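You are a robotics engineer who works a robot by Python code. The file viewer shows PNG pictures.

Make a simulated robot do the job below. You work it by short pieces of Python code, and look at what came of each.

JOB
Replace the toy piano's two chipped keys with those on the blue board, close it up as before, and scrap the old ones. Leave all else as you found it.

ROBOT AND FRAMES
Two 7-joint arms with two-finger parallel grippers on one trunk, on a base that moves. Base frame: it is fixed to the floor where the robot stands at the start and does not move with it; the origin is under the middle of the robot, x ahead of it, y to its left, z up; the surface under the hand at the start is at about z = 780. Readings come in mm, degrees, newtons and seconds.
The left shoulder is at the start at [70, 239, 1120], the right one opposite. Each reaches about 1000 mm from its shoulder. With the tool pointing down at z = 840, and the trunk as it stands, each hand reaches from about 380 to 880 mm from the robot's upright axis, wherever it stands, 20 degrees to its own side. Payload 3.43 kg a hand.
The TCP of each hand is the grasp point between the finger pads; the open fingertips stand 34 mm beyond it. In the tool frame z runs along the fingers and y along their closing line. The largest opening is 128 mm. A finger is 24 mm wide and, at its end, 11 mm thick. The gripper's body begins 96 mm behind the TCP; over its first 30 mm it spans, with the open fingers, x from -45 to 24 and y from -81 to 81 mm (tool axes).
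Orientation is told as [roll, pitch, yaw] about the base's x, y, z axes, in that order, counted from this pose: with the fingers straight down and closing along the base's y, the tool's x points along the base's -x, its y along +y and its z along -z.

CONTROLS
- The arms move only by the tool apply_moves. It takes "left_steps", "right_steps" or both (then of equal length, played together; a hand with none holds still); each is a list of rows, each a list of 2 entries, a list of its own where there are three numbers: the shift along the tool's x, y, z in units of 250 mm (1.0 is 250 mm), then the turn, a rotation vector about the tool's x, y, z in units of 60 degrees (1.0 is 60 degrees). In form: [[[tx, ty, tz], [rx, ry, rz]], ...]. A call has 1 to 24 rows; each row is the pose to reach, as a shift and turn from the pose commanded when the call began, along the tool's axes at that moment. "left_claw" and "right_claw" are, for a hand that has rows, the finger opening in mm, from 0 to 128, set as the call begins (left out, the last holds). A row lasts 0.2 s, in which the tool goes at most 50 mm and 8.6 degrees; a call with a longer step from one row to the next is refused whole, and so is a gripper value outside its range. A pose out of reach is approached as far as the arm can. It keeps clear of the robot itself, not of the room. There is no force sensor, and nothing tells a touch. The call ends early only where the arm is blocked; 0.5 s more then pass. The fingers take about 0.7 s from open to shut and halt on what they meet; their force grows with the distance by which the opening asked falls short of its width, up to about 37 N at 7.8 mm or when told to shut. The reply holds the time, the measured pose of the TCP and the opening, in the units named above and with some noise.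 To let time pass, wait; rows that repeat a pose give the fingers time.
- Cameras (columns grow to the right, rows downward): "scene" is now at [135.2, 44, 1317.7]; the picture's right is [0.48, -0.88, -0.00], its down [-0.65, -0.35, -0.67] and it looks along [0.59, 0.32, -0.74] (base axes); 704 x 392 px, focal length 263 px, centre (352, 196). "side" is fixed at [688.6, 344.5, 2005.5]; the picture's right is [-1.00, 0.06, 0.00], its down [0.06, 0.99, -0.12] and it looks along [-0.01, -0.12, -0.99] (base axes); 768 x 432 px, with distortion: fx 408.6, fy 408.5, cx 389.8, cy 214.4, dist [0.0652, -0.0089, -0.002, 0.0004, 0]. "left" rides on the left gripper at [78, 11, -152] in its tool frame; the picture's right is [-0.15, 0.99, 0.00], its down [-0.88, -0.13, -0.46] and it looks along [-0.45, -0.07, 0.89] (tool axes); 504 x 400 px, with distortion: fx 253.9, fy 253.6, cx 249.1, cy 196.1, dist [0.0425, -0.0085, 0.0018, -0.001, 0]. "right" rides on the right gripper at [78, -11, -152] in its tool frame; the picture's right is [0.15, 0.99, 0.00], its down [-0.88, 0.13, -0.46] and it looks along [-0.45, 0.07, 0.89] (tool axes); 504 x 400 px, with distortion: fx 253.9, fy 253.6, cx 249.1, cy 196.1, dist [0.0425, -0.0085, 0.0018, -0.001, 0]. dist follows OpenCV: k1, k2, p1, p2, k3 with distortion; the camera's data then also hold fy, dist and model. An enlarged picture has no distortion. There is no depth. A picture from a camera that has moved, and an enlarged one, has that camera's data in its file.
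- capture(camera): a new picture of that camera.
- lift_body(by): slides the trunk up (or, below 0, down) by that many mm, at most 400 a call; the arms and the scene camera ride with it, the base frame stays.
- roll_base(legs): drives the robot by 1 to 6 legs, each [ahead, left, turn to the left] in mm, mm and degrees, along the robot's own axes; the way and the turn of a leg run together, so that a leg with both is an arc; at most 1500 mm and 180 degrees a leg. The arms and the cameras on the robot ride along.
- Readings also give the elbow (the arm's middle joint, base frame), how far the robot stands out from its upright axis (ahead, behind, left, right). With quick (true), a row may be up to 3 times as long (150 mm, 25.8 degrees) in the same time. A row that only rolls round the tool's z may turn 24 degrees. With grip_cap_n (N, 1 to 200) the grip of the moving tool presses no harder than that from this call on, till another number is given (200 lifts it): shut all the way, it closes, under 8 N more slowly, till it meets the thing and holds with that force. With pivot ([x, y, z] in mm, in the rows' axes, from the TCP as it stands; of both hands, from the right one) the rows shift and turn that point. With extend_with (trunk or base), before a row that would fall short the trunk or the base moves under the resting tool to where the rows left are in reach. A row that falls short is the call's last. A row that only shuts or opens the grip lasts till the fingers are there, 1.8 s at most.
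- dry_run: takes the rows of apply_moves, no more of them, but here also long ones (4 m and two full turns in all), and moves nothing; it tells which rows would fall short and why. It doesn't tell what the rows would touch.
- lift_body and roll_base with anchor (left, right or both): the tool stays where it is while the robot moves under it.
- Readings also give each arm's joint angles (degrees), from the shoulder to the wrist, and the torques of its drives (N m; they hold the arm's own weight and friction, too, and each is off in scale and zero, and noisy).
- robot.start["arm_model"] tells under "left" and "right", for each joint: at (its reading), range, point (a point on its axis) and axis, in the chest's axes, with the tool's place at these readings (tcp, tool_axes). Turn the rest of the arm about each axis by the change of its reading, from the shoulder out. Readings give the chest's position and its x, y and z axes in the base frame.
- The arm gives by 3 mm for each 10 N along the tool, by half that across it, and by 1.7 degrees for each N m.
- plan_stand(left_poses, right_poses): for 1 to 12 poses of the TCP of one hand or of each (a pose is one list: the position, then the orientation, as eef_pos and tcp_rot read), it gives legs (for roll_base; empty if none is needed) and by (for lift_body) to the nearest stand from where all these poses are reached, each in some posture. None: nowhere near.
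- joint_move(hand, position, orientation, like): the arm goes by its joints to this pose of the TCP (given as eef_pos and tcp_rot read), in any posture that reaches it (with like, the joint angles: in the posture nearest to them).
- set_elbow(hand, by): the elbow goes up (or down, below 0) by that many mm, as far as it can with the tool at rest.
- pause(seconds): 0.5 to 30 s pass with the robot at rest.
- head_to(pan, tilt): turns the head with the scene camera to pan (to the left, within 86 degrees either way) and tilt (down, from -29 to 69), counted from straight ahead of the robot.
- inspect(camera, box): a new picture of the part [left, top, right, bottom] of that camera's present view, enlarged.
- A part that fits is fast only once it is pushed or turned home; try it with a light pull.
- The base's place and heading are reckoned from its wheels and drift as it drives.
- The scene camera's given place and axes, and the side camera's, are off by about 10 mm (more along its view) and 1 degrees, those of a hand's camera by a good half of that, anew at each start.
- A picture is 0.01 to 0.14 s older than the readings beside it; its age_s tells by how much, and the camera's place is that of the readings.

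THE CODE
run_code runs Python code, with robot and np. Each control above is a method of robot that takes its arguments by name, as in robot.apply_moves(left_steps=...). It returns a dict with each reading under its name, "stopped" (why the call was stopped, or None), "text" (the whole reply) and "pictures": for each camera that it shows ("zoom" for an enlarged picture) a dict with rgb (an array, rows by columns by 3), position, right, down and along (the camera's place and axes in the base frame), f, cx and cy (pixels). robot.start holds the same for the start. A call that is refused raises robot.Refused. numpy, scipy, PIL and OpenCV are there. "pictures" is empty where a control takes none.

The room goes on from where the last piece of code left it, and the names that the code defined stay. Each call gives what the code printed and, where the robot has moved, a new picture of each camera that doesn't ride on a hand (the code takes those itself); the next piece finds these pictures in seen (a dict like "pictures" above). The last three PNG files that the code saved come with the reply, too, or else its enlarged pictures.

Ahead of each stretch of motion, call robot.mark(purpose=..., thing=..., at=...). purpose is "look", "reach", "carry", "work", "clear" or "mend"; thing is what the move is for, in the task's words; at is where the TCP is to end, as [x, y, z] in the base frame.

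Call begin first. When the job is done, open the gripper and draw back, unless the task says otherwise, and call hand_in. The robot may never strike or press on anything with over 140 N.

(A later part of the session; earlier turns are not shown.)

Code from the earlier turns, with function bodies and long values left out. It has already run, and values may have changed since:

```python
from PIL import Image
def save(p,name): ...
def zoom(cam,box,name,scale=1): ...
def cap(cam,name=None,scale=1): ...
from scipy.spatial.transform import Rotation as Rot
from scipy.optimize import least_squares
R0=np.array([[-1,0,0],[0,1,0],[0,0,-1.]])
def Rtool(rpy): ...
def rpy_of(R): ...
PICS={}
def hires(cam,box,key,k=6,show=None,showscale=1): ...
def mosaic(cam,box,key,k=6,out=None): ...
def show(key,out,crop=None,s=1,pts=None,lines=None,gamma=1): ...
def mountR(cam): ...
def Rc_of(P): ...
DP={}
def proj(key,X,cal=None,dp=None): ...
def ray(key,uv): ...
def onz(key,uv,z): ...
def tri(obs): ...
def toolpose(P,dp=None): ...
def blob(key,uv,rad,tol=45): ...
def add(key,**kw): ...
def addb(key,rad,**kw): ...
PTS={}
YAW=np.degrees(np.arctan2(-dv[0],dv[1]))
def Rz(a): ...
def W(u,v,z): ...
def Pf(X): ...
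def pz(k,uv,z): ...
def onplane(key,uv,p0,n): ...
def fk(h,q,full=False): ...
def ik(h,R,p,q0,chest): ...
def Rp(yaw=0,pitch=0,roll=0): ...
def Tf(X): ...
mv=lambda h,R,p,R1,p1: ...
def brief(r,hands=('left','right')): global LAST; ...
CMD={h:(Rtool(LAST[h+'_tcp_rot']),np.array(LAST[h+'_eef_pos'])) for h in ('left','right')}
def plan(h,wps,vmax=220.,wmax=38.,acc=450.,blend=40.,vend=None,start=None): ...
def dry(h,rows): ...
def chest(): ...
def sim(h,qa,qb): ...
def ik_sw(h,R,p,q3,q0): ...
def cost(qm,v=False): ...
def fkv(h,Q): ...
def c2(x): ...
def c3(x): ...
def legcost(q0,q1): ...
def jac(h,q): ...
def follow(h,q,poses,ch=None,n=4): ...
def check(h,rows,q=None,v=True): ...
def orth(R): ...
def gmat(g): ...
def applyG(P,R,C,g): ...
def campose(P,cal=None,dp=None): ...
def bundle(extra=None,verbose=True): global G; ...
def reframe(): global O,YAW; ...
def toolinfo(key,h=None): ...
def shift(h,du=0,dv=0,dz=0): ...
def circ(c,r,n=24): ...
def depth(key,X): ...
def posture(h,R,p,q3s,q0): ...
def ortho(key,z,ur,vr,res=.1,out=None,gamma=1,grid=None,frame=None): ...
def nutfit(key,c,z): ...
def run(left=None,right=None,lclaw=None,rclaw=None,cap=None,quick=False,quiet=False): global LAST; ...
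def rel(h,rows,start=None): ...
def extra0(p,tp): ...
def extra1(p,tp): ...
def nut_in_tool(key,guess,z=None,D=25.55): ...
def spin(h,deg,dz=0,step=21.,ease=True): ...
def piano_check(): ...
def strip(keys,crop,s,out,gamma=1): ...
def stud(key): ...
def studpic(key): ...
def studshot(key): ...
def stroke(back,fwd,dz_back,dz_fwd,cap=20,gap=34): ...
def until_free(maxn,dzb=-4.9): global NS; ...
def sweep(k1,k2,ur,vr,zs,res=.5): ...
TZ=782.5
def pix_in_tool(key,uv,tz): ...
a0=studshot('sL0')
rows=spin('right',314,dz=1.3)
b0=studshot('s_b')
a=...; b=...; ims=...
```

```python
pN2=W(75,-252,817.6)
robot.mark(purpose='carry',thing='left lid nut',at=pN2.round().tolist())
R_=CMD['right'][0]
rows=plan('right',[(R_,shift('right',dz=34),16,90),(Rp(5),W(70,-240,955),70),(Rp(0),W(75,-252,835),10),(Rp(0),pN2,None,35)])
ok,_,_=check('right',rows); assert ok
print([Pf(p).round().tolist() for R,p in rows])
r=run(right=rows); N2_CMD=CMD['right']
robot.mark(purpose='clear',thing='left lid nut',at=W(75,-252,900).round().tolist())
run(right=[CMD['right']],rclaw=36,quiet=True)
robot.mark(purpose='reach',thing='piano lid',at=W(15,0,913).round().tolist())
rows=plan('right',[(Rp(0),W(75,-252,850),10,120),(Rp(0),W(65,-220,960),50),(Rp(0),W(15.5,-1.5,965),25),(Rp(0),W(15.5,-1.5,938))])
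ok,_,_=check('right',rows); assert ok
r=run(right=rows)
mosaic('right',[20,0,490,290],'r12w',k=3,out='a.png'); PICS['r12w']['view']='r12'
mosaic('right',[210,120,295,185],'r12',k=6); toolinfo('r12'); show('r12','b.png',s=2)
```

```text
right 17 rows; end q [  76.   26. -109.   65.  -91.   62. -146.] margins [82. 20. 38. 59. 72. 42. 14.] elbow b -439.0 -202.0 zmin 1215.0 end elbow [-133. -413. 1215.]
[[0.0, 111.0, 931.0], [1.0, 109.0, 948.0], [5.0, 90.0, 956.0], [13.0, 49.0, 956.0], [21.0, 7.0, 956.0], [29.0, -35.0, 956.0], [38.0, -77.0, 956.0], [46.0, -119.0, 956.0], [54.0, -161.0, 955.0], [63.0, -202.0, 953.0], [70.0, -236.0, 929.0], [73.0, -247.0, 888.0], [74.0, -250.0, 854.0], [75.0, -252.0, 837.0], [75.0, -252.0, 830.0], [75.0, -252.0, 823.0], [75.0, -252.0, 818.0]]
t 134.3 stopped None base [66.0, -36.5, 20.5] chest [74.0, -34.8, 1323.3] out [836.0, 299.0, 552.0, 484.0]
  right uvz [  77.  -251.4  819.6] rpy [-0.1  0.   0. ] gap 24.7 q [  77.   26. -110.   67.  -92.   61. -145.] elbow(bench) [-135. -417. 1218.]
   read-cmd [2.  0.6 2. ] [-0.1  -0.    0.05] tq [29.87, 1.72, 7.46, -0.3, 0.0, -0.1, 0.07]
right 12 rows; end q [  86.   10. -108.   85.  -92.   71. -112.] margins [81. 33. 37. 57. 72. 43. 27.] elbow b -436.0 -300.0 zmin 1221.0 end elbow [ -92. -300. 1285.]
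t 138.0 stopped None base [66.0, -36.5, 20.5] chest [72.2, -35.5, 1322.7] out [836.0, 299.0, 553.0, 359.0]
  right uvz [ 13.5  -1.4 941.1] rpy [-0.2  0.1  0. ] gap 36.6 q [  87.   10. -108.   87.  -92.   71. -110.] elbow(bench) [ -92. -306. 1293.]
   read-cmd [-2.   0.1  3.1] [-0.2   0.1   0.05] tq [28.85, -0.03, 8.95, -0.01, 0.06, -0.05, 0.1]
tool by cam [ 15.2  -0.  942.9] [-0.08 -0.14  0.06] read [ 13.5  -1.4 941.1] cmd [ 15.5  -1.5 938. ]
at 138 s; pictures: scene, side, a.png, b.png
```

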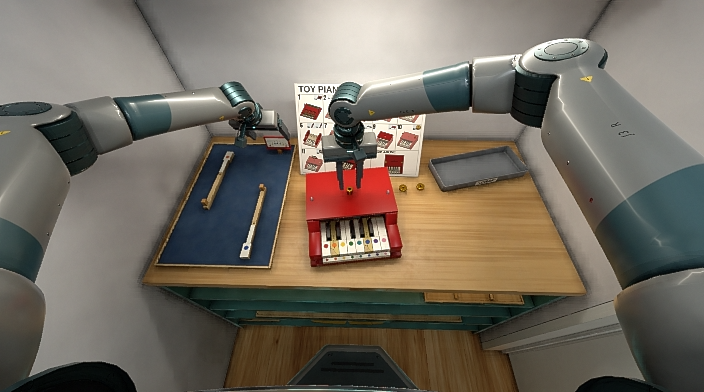

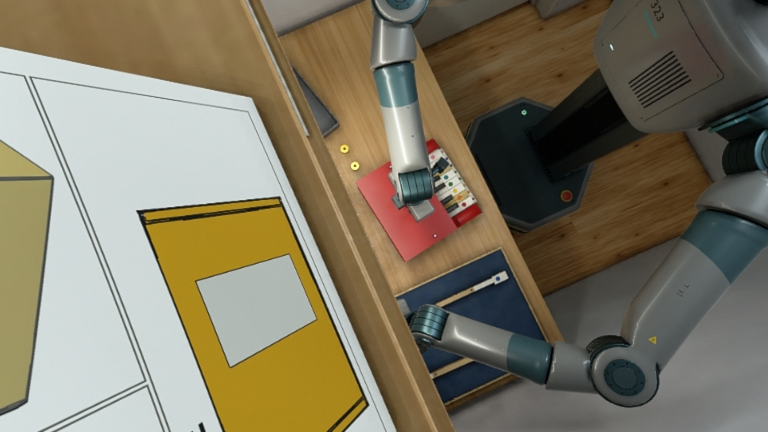

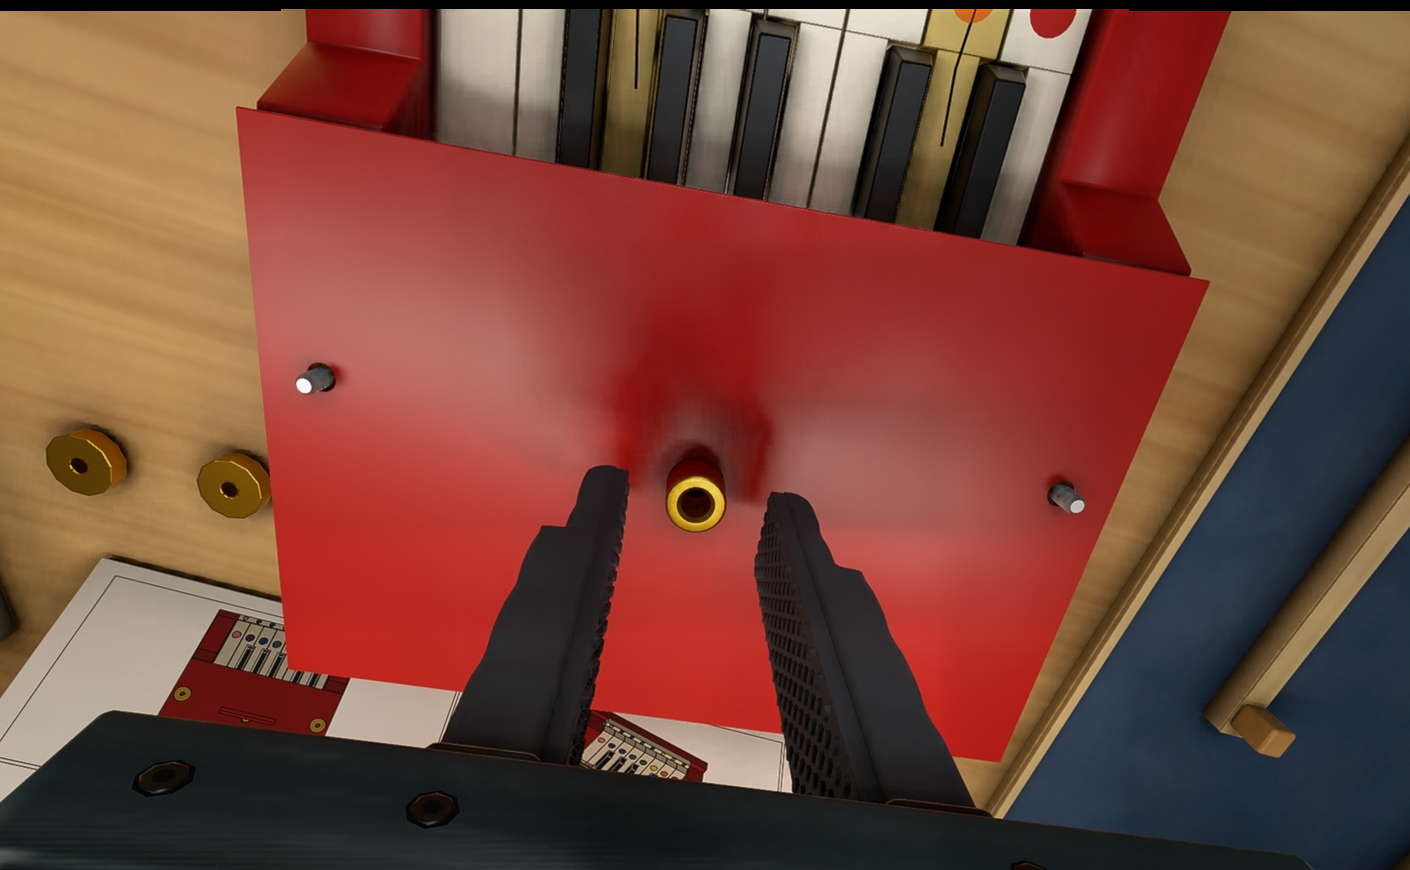

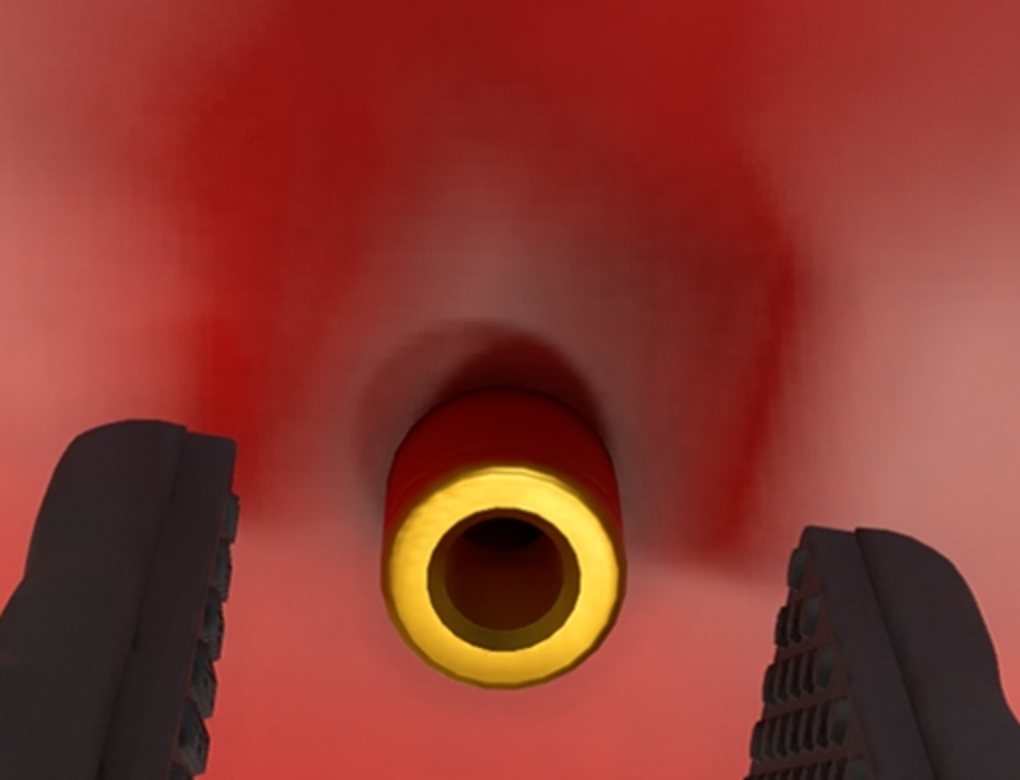

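```python
def resect(view,obs,sig=(1.5,1.5,1.5,.2,.2,.2),v=True):
    """obs: (key,X,uv); fits this view's own pose error"""
    def f(d): return np.concatenate([proj(k,X,dp=d)-uv for k,X,uv in obs]+[d/np.array(sig)])
    s=least_squares(f,np.zeros(6),loss='soft_l1'); DP[view]=s.x
    if v: print('resect',view,s.x.round(2),'res',np.round(s.fun[:-6].reshape(-1,2),1).tolist())
def tp(key):
    Rt,pt=toolpose(PICS[key]); e=Rot.from_matrix(Rz(-YAW)@Rt@R0.T).as_euler('xyz',degrees=True); print('tool',Pf(pt).round(2),e.round(2),'cmd',Pf(CMD[PICS[key]['cam']][1]).round(2)); return Rt,pt
add('r12w',lFR=(236.5,107),lFL=(1209,281),lBR=(289,669),lBL=(1000,762),postBR=(104,559),studR=(304,386),studL=(1077,506),N1=(229,489),N2=(79,465)); add('r12',boss=(251.5,289.5))
mosaic('side',[335,135,490,270],'sd6',out='a.png'); PICS['sd6']['view']='sd'
s=bundle(extra1); reframe()
for n in ('nutR','nutL','lFR','lFL','lBR','lBL','boss','d4'): print(n,Pf(PTS[n]).round(1),end='; ')
print(); Rt,pt=tp('r12'); t=(PTS['boss']-pt)@Rt; print('boss in tool',t.round(1))
```

```text
cost 53.5 rms 1.05 G [ 0.92 -0.85 -0.44]
  big trFL sc1 [4.3 1. ]
  big lD l2 [0.6 4.1]
scene [ 1.3  -1.09  1.53  0.8  -0.86 -0.92]
side [ 4.83 -2.36 10.81 -0.7   0.02  0.11]
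left [ 5.84  3.62 -4.38 -0.03  0.    0.23]
right [-2.73  4.55 -5.94  0.17  0.19 -0.44]
O [614.1 184.4   0. ] YAW 28.11
nutR [  -0.  -112.4  891.6]; nutL [  0.  112.4 891.6]; lFR [ -64.3 -129.6  877.3]; lFL [-64.3 129.6 877.3]; lBR [ 104.5 -129.4  877.4]; lBL [104.5 129.6 877.3]; boss [ 15.3   0.  895.5]; d4 [-126.6   11.6  828.9]; 
tool [ 15.26  -0.67 942.58] [-0.16 -0.09  0.04] cmd [ 15.51  -1.59 938.  ]
boss in tool [ 0.1  0.8 47.1]
at 138 s; pictures: a.png
```

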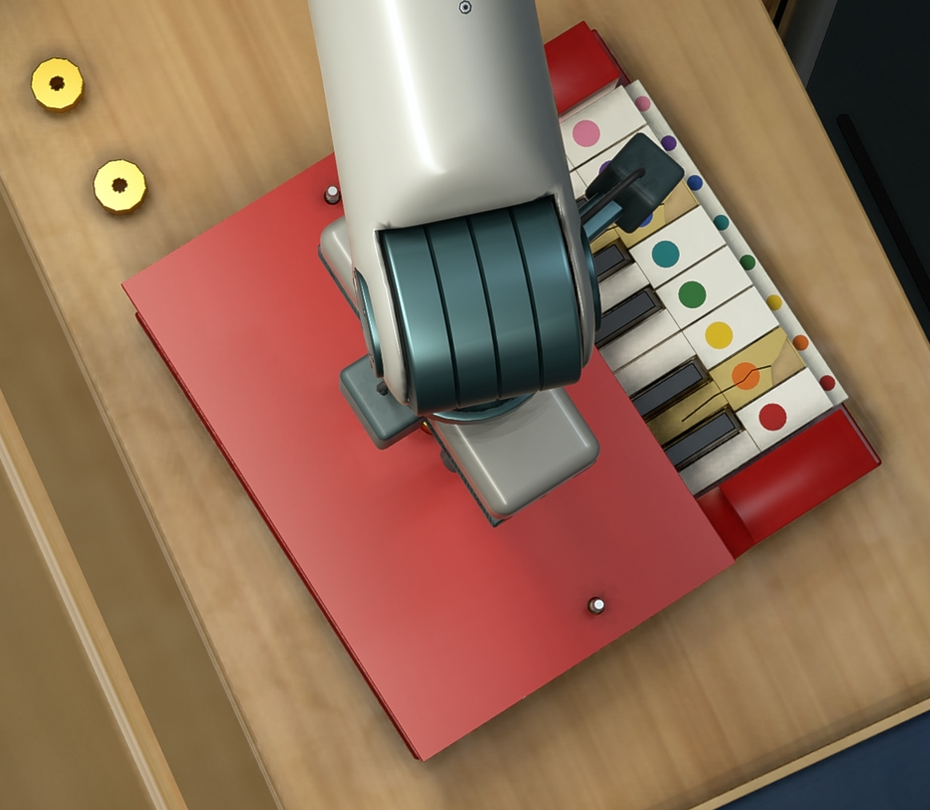

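```python
add('sd6',studR=(332,191.5),studL=(598,605),N1=(119.5,185),N2=(57,83))
p1=CMD['right'][1]+CMD['right'][0]@(t-[0,0,18.3])
run(right=plan('right',[(CMD['right'][0],p1+[0,0,12],6),(CMD['right'][0],p1)],vmax=70),rclaw=30,quiet=True)
r=run(right=[CMD['right']],rclaw=0,cap=200)
mosaic('right',[0,0,504,300],'lid0',k=3,out='a.png'); toolinfo('lid0'); LID_CMD=CMD['right']
robot.mark(purpose='work',thing='piano lid',at=shift('right',dz=32).round().tolist())
r=run(right=plan('right',[(CMD['right'][0],shift('right',dz=32))],vmax=35))
mosaic('right',[0,0,504,300],'lid1',k=3,out='b.png'); toolinfo('lid1')
```

```text
t 140.4 stopped None base [66.0, -36.5, 20.5] chest [72.7, -35.6, 1322.6] out [836.0, 299.0, 553.0, 354.0]
  right uvz [ 13.4  -0.1 910.8] rpy [-0.1  0.2  0.1] gap 17.7 q [  84.    9. -109.   84.  -94.   69. -111.] elbow(bench) [ -94. -298. 1269.]
   read-cmd [-2.   0.7  1.6] [-0.1   0.2   0.05] tq [29.65, -1.86, 10.32, 0.8, 0.36, -0.43, 0.1]
tool by cam [ 15.3   2.8 912.3] [-0.12  0.11  0.11] read [ 13.4  -0.1 910.8] cmd [ 15.4  -0.8 909.2]
t 142.4 stopped None base [66.0, -36.5, 20.5] chest [72.5, -35.4, 1322.6] out [836.0, 299.0, 553.0, 358.0]
  right uvz [ 14.3   1.1 941.9] rpy [-0.2  0.   0.1] gap 17.7 q [  87.   10. -108.   87.  -92.   71. -110.] elbow(bench) [ -91. -302. 1292.]
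   read-cmd [-1.1  1.9  0.7] [-0.2  -0.    0.05] tq [30.5, -0.65, 9.92, -0.4, 0.1, -0.04, 0.06]
tool by cam [ 16.2   0.7 943.6] [-0.06 -0.19  0.16] read [ 14.3   1.1 941.9] cmd [ 15.4  -0.8 941.2]
at 142 s; pictures: scene, side, a.png, b.png
```

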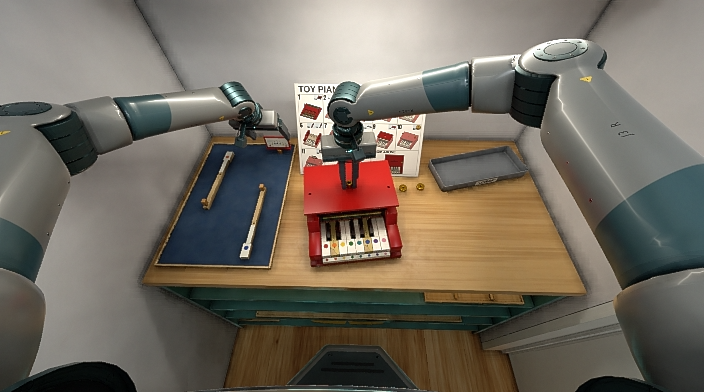

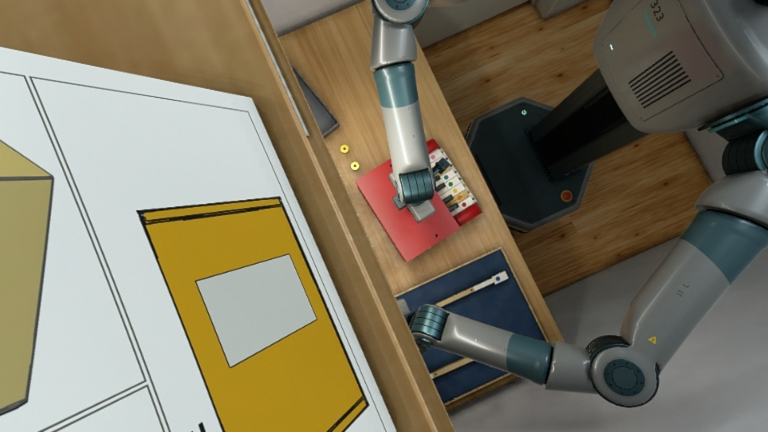

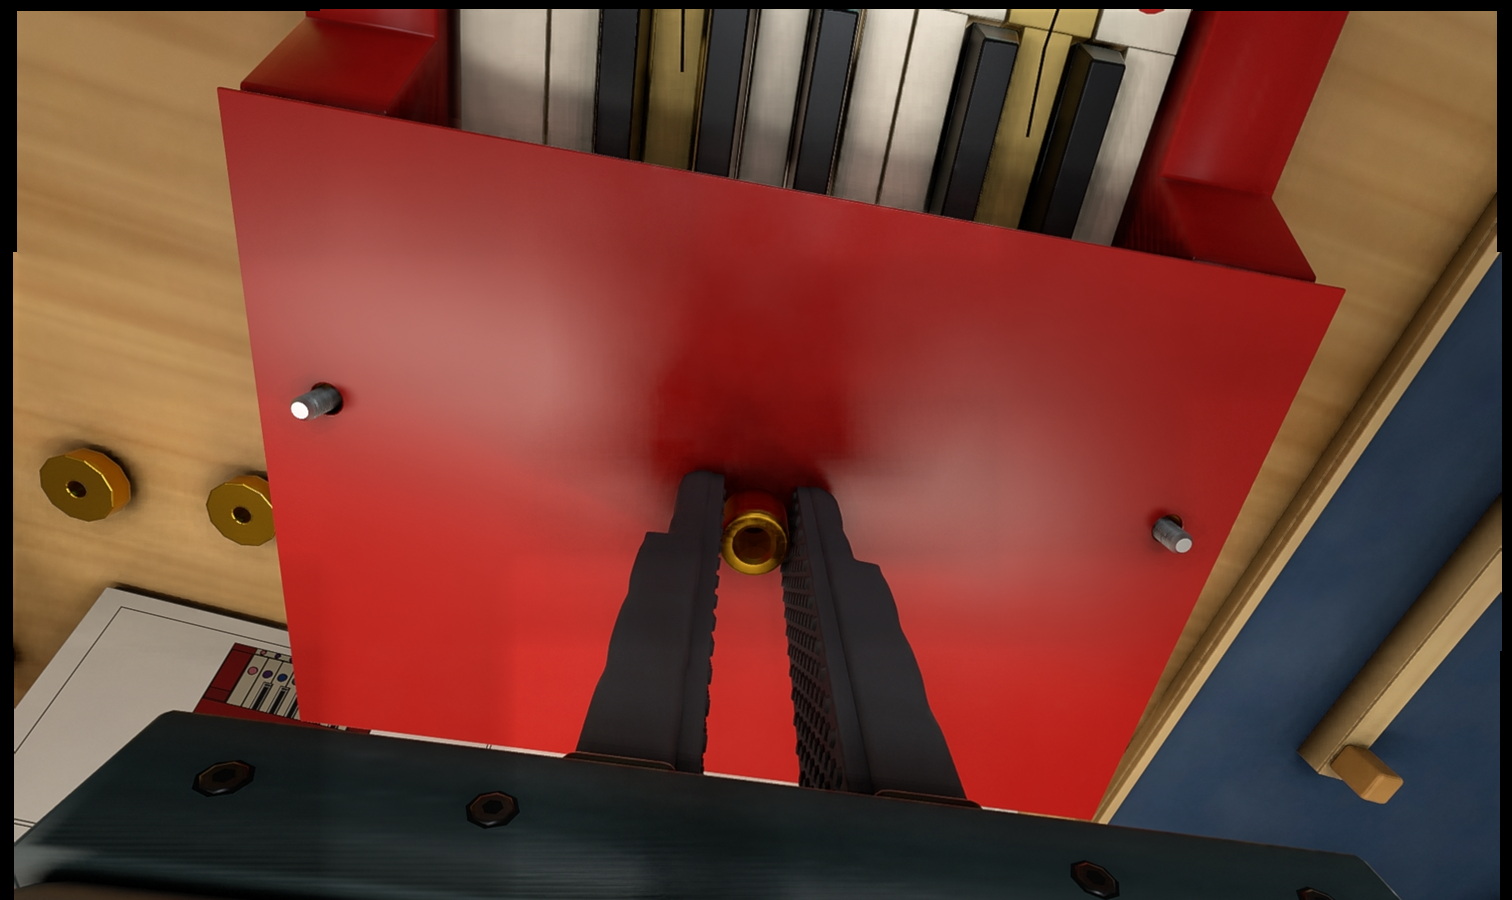

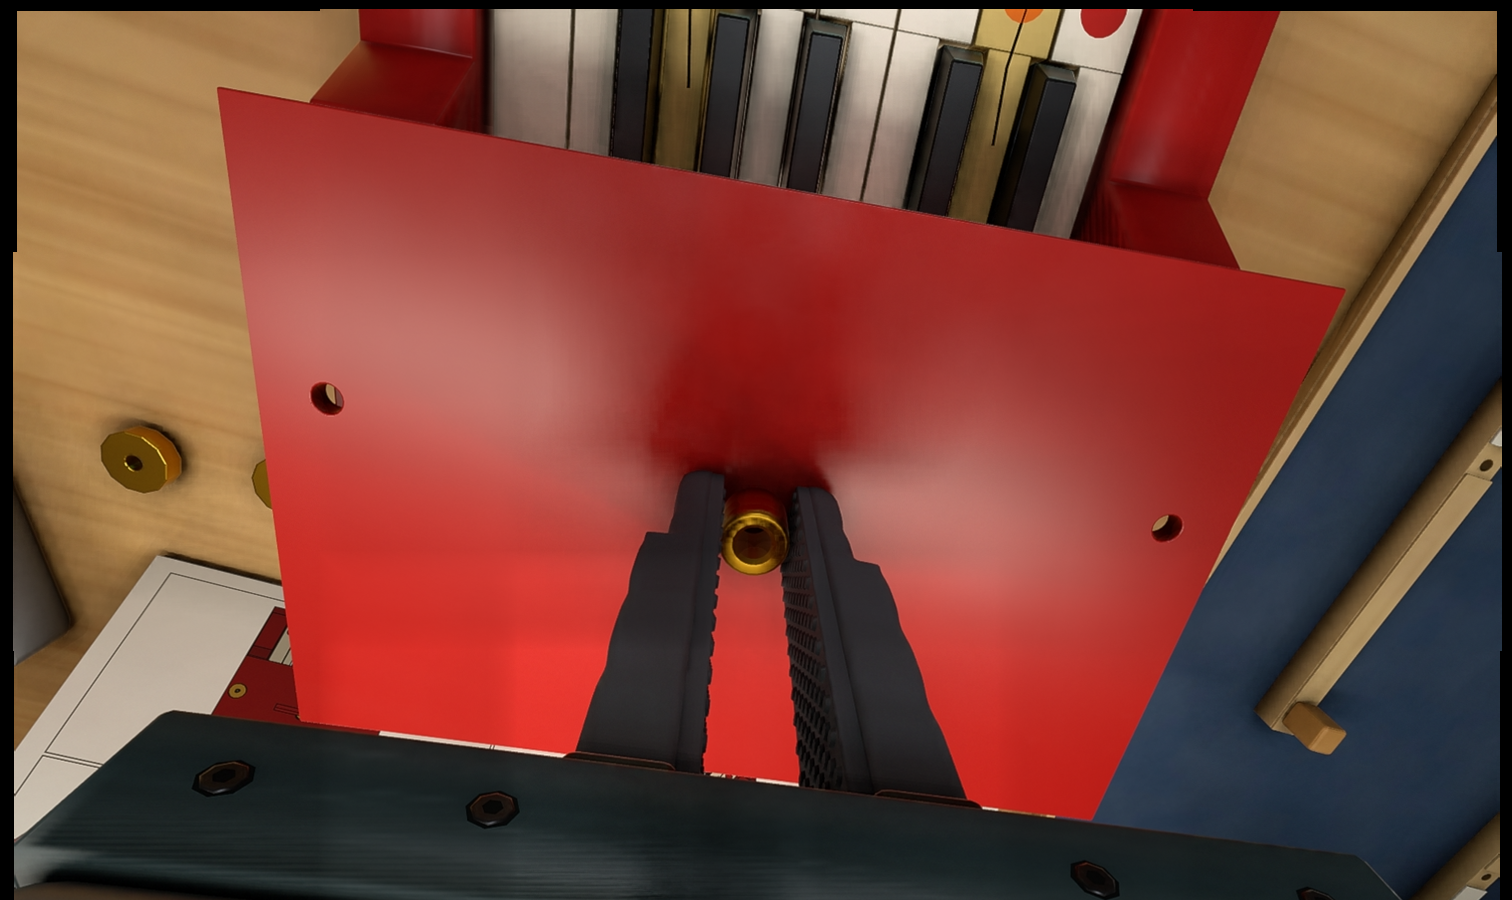

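```python
X=onplane('sc0',(77,359),PTS['lFL'],Rz(YAW)[:,0]); LT=PTS['lFL'][2]-X[2]; print('lid thickness',LT)
R_=CMD['right'][0]; pL=W(-50,-290,909.2-(877.3-LT-TZ)-0.3); LIDPARK=(R_,pL)
rows=plan('right',[(R_,W(0,-100,948),40),(R_,W(-35,-292,945),22),(R_,pL+[0,0,14],8),(R_,pL,None,30)],vmax=180)
ok,Q,E=check('right',rows); print(ok,[Pf(p).round().tolist() for R,p in rows])
assert E[:,1].min()>-560
robot.mark(purpose='carry',thing='piano lid',at=pL.round().tolist())
r=run(right=rows)
mosaic('scene',[295,160,410,275],'s4',out='a.png')
mosaic('side',[350,130,490,270],'sd7',out='b.png'); PICS['sd7']['view']='sd'
```

```text
lid thickness 7.542025198654642
right 16 rows; end q [  79.   41. -116.   94. -102.   58. -130.] margins [80. 34. 31. 44. 62. 44. 41.] elbow b -535.0 -308.0 zmin 1243.0 end elbow [-185. -517. 1243.]
True [[14.0, -9.0, 942.0], [10.0, -33.0, 943.0], [5.0, -67.0, 946.0], [-1.0, -102.0, 947.0], [-6.0, -136.0, 947.0], [-13.0, -170.0, 947.0], [-19.0, -204.0, 946.0], [-25.0, -238.0, 946.0], [-31.0, -272.0, 945.0], [-38.0, -292.0, 926.0], [-42.0, -291.0, 892.0], [-47.0, -290.0, 859.0], [-50.0, -290.0, 839.0], [-50.0, -290.0, 832.0], [-50.0, -290.0, 826.0], [-50.0, -290.0, 822.0]]
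t 146.2 stopped None base [66.0, -36.5, 20.5] chest [73.0, -35.7, 1320.5] out [836.0, 299.0, 552.0, 588.0]
  right uvz [ -50.1 -290.6  822.4] rpy [-0.2  0.1  0.1] gap 17.7 q [  79.   42. -116.   95. -103.   58. -129.] elbow(bench) [-190. -523. 1242.]
   read-cmd [-0.1 -0.6  0.8] [-0.2   0.1   0.05] tq [25.61, 1.43, 8.57, 1.59, -0.17, -0.04, 0.3]
at 146 s; pictures: scene, side, a.png, b.png
```

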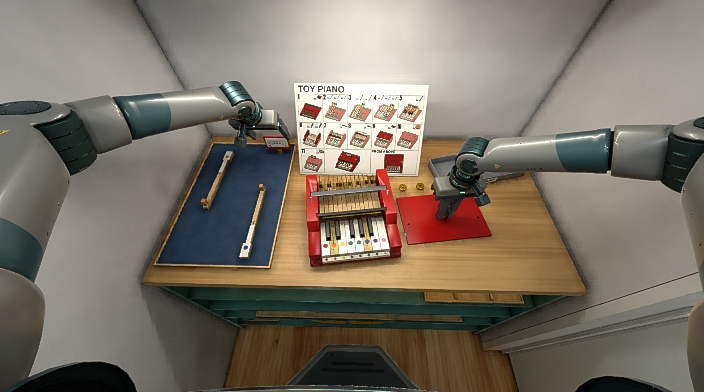

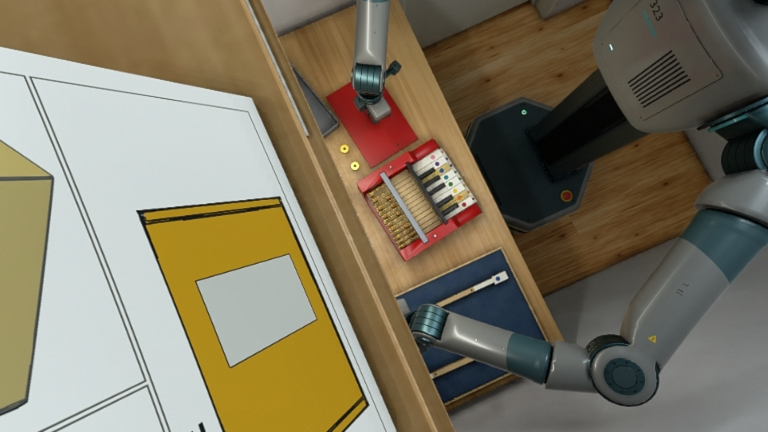

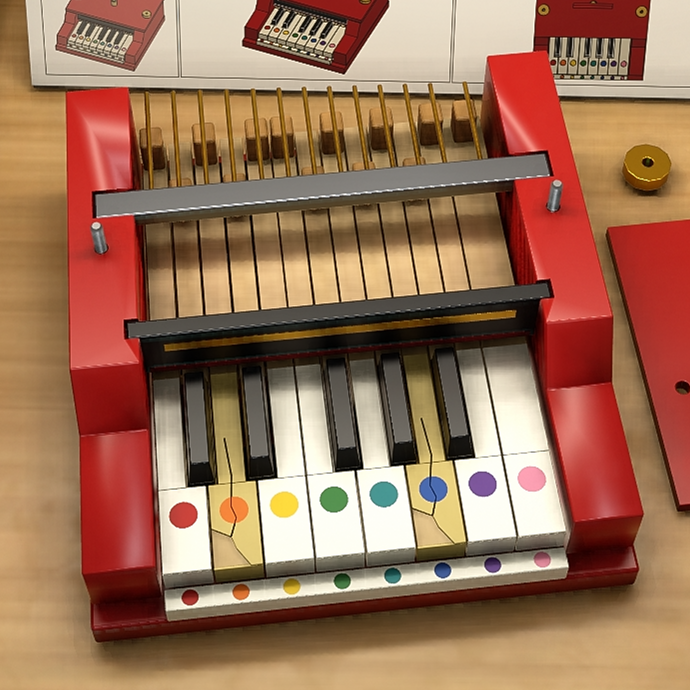

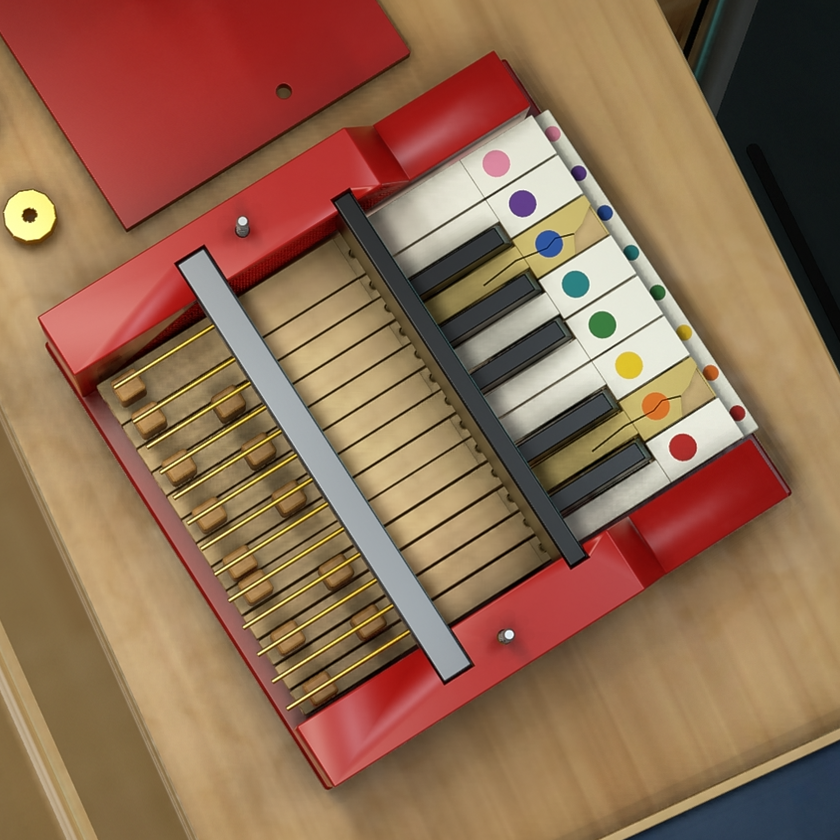

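```python
addb('s4',20,d1=(183,514),d3=(284,504),d4=(333,499),d5=(383,494),d7=(482,484),d8=(531,478)); add('s4',studL=(97,226),studR=(557,184),N1=(647,162))
s=bundle(extra1); reframe()
for n in ('studL','studR','N1','N2'): print(n,Pf(PTS[n]).round(1),end='; ')
print()
ortho('sd7',869,(-70,110),(-135,135),.2,'a.png',grid=10)
show('s4','b.png',crop=(70,60,330,360),s=4); show('s4','c.png',crop=(330,50,590,350),s=4)
```

```text
cost 54.2 rms 1.01 G [ 0.95 -0.77 -0.45]
  big trFL sc1 [4.3 0.9]
  big rB sc1 [0.2 3.6]
  big lD l2 [0.7 4.1]
scene [ 1.24 -1.23  1.41  0.78 -0.85 -0.93]
side [ 3.97 -2.38 11.03 -0.7   0.06  0.1 ]
left [ 5.85  3.63 -4.35 -0.03 -0.    0.23]
right [-2.74  4.5  -5.94  0.16  0.19 -0.44]
O [614.1 184.4   0. ] YAW 28.11
studL [  0.2 112.2 888.7]; studR [   0.3 -112.4  888.5]; N1 [  76.3 -189.4  796.2]; N2 [  75.3 -250.5  795.7];
at 146 s; pictures: a.png, b.png, c.png
```

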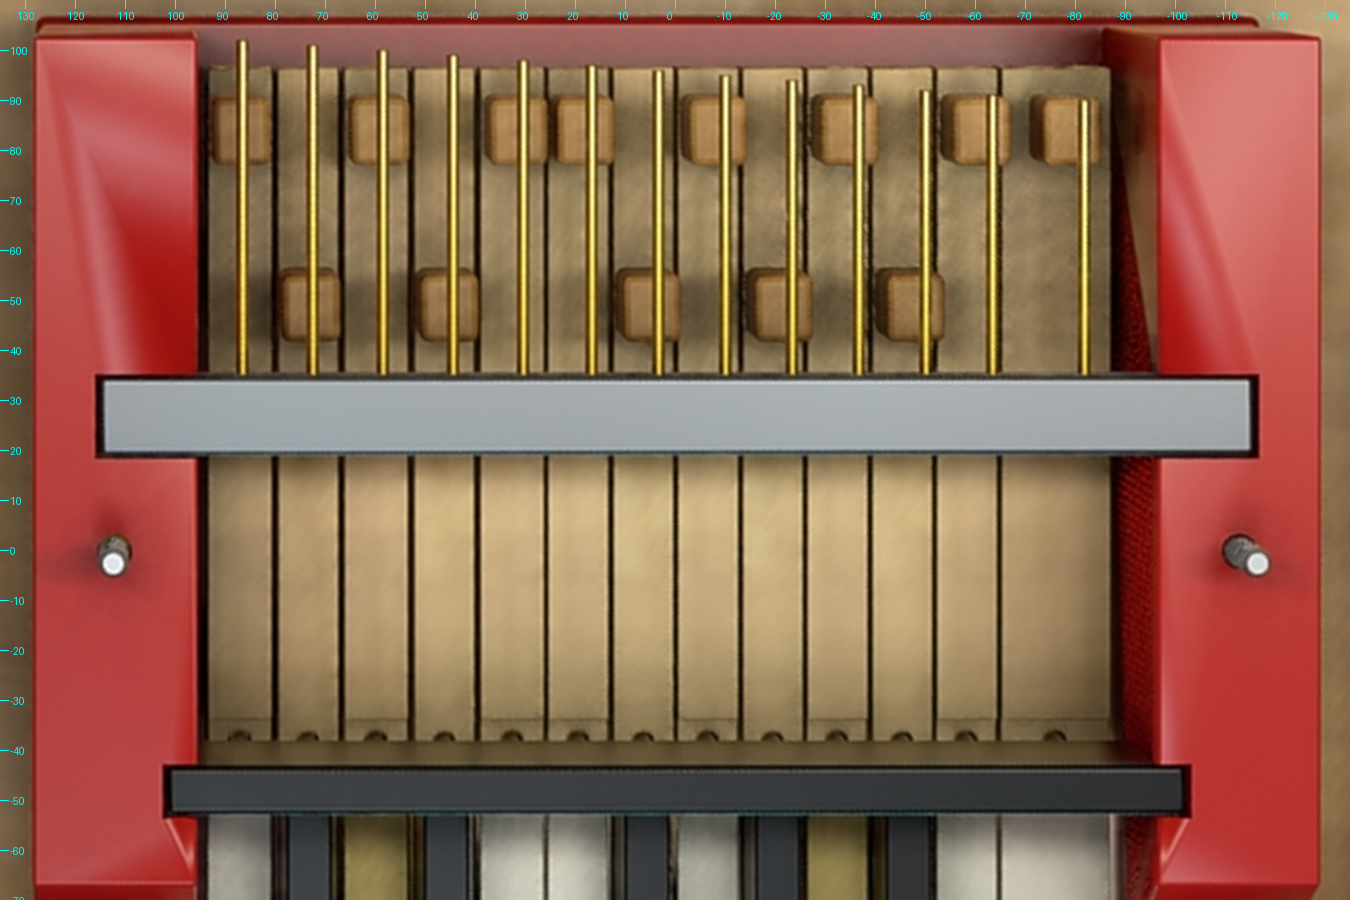

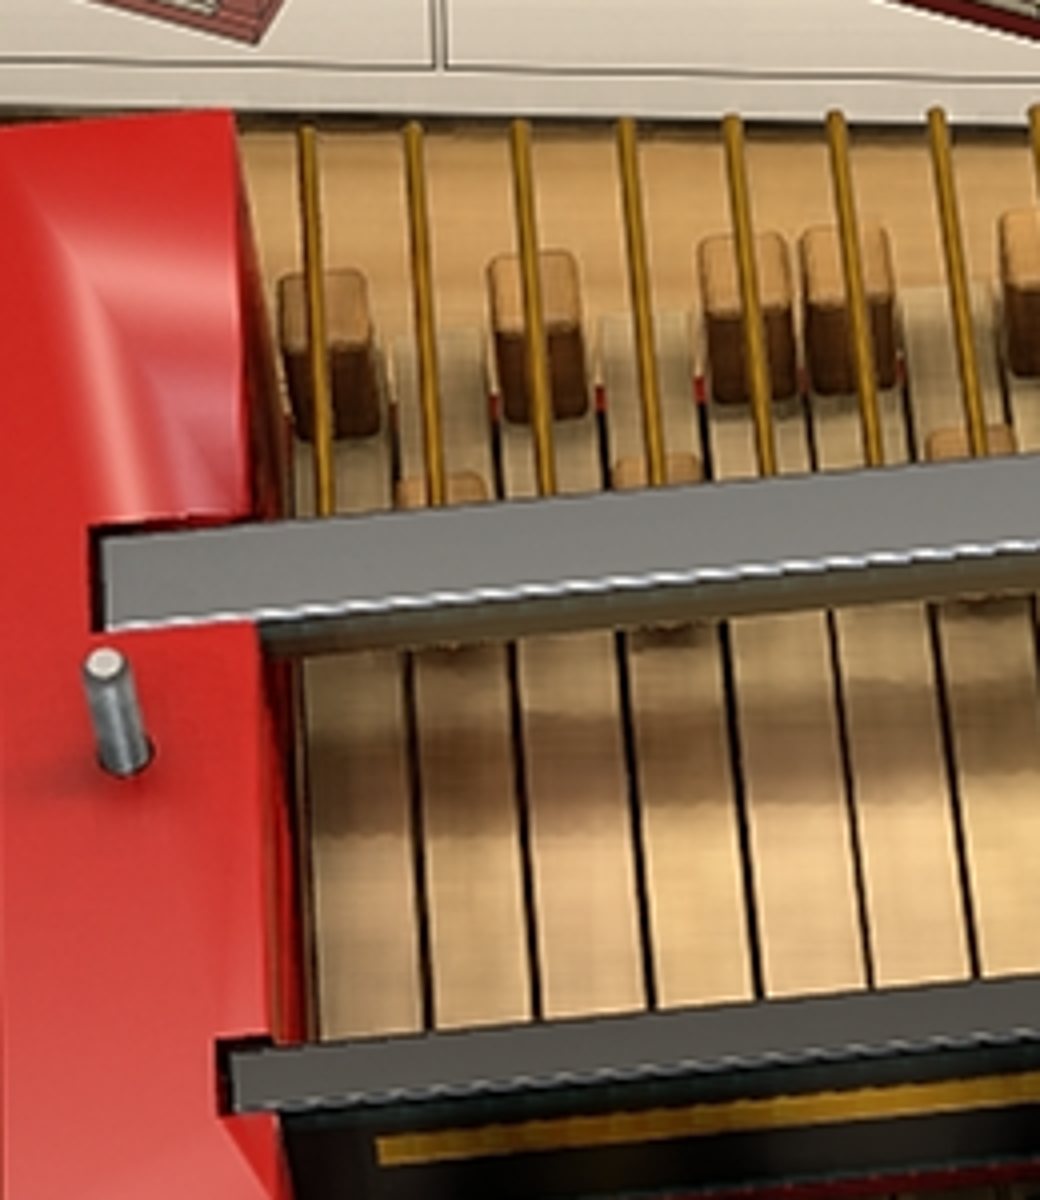

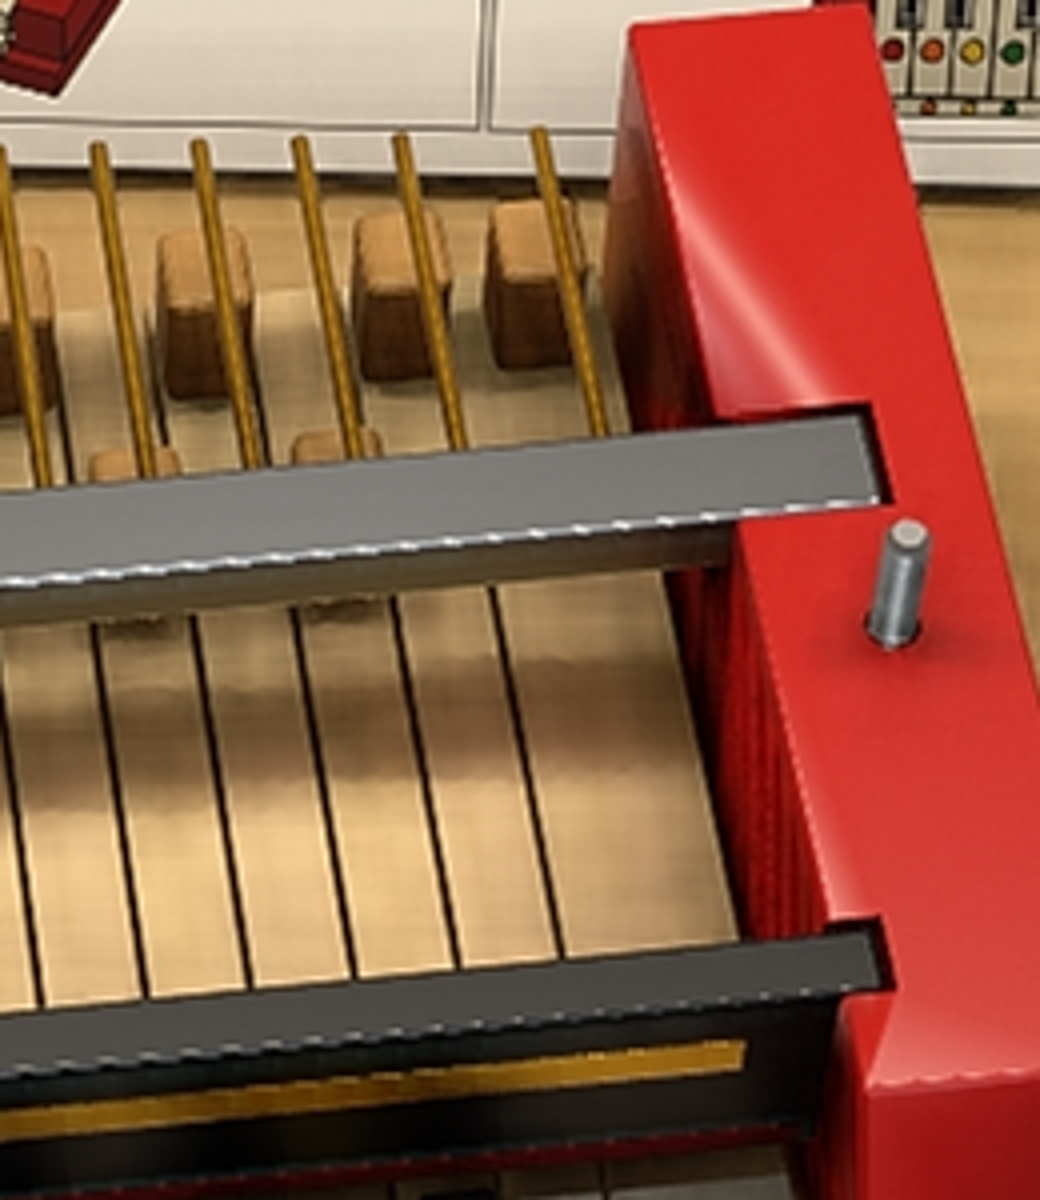

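```python
B_=lambda x,y:(70+(x+.5)/4-.5,60+(y+.5)/4-.5); C_=lambda x,y:(330+(x+.5)/4-.5,50+(y+.5)/4-.5)
Or=lambda x,y:proj('sd7',W(110-y*.2,135-x*.2,869))
for n,o,q in [('rod1',(242,41),B_(307,128)),('rod3',(383,50),B_(520,122)),('rod13',(1084,100),C_(539,128)),('hamD',(382,130),B_(535,291)),('hamA',(850,131),C_(205,266)),
  ('barFL',(104,452),B_(107,627)),('barBL',(104,380),B_(103,540)),('barFR',(1251,452),C_(878,500)),('barBR',(1250,381),C_(857,417)),
  ('fallFL',(171,812),B_(235,1110)),('fallBL',(171,770),B_(232,1053)),('fallFR',(1182,812),C_(880,986)),('fallBR',(1182,770),C_(868,932)),
  ('cheekL back in',(197,38),B_(234,111)),('cheekR back in',(1160,41),C_(630,27)),('slotL BL',(96,376),B_(87,526)),('slotR BR',(1259,376),C_(870,403)),('slotL FL',(96,459),B_(92,632)),('fslotL',(163,818),B_(218,1115)),('fslotR',(1191,818),C_(894,992))]:
    print(n,Pf(tri([('sd7',Or(*o)),('s4',q)])).round(1))
U_=Rz(YAW)[:,0]; V_=Rz(YAW)[:,1]
print('bar bottom',Pf(onplane('s4',B_(300,655),W(19.2,0,0),U_)).round(1),Pf(onplane('s4',C_(700,567),W(19.2,0,0),U_)).round(1))
print('fall bottom',Pf(onplane('s4',C_(790,1143),W(-52.5,0,0),U_)).round(1),Pf(onplane('s4',C_(790,1128),W(-52.5,0,0),U_)).round(1))
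print('hammer foot',Pf(onplane('s4',B_(545,422),W(79,0,0),U_)).round(1))
mosaic('scene',[340,96,420,140],'tmp'); 
ortho('sd7',828,(-175,105),(-100,100),.2,'a.png',grid=10)
```

```text
rod1 [101.7  86.6 865.3]
rod3 [ 99.9  58.3 864.9]
rod13 [ 89.8 -82.4 864.9]
hamD [ 83.1  58.2 849.9]
hamA [ 82.9 -37.  850.5]
barFL [ 19.7 114.2 869.8]
barBL [ 34.  114.4 868.8]
barFR [  19.7 -114.6  870. ]
barBR [  33.8 -114.7  869.1]
fallFL [-52.3 100.7 869.7]
fallBL [-44.  100.8 869.1]
fallFR [ -52.2 -101.   870. ]
fallBR [ -44.  -101.2  869.2]
cheekL back in [102.4  95.7 869.2]
cheekR back in [101.8 -96.5 869.8]
slotL BL [ 34.9 116.  870.7]
slotR BR [  34.9 -116.3  870.3]
slotL FL [ 18.4 115.8 870.8]
fslotL [-53.3 102.5 870.7]
fslotR [ -53.4 -102.7  870.2]
bar bottom [ 19.2  91.2 860.7] [ 19.2 -92.2 859.8]
fall bottom [-52.5 -93.1 835.7] [-52.5 -92.8 839.3]
hammer foot [ 79.   59.2 826.6]
at 146 s; pictures: a.png
```

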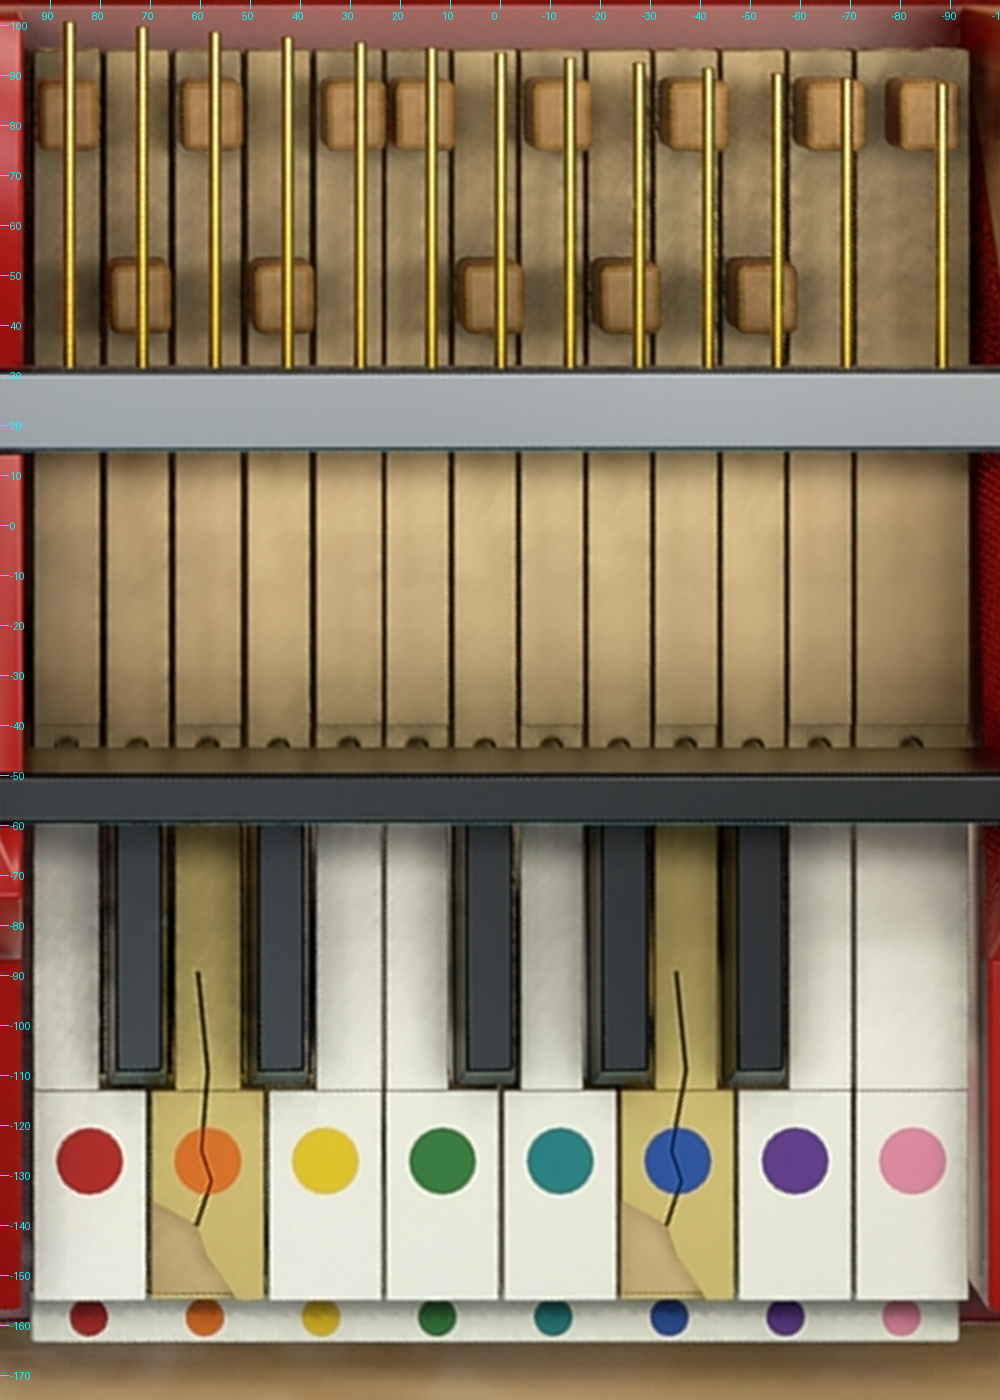

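```python
for n,o,q in [('hamD',(382,130),B_(535,291)),('hamA',(850,131),C_(205,266)),('barFL',(104,452),B_(107,627)),('barFR',(1251,452),C_(878,500)),('ckL',(197,38),B_(234,111)),('ckR',(1160,41),C_(630,27)),('rod1',(242,41),B_(307,128)),('rod13',(1084,100),C_(539,128))]:
    add('sd7',**{n:tuple(Or(*o))}); add('s4',**{n:q})
robot.mark(purpose='clear',thing='piano lid',at=W(-50,-290,880).round().tolist())
run(right=[CMD['right']],rclaw=26,quiet=True)
robot.mark(purpose='reach',thing='comb of tone rods',at=W(26.8,0,898).round().tolist())
rows=plan('right',[(Rp(0),W(-50,-290,850),10,120),(Rp(-20),W(-20,-235,950),50),(Rp(-88),W(26.8,-10,950),25),(Rp(-90),W(26.8,-1.5,914))])
ok,Q,E=check('right',rows); assert ok
print([Pf(p).round().tolist() for R,p in rows])
r=run(right=rows)
mosaic('right',[20,0,490,290],'r13w',k=3,out='a.png'); PICS['r13w']['view']='r13'
mosaic('right',[200,130,320,230],'r13',k=6); toolinfo('r13'); show('r13','b.png',s=1.5)
```

```text
right 16 rows; end q [  83.    9. -106.   81.  -94.   72.  -24.] margins [81. 32. 32. 45. 62. 42. 43.] elbow b -525.0 -294.0 zmin 1246.0 end elbow [ -95. -294. 1258.]
[[-50.0, -290.0, 830.0], [-49.0, -288.0, 852.0], [-40.0, -272.0, 882.0], [-30.0, -252.0, 917.0], [-21.0, -230.0, 938.0], [-15.0, -207.0, 948.0], [-9.0, -183.0, 950.0], [-4.0, -158.0, 950.0], [1.0, -134.0, 950.0], [6.0, -109.0, 950.0], [11.0, -85.0, 950.0], [16.0, -60.0, 950.0], [22.0, -35.0, 950.0], [26.0, -12.0, 944.0], [27.0, -3.0, 922.0], [27.0, -1.0, 914.0]]
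t 151.8 stopped None base [66.0, -36.5, 20.5] chest [73.3, -33.1, 1315.2] out [836.0, 299.0, 555.0, 353.0]
  right uvz [ 25.6   0.4 915.9] rpy [ -0.2  -0.2 -89.8] gap 25.6 q [  84.    9. -107.   83.  -94.   72.  -23.] elbow(bench) [ -92. -295. 1263.]
   read-cmd [-1.2  1.9  1.9] [-0.2   0.2   0.19] tq [29.63, 0.3, 9.48, 0.8, 0.18, 0.01, 0.06]
tool by cam [ 25.   1. 918.] [ -0.13  -0.25 -89.73] read [ 25.6   0.4 915.9] cmd [ 26.8  -1.5 914. ]
at 152 s; pictures: scene, side, a.png, b.png
```

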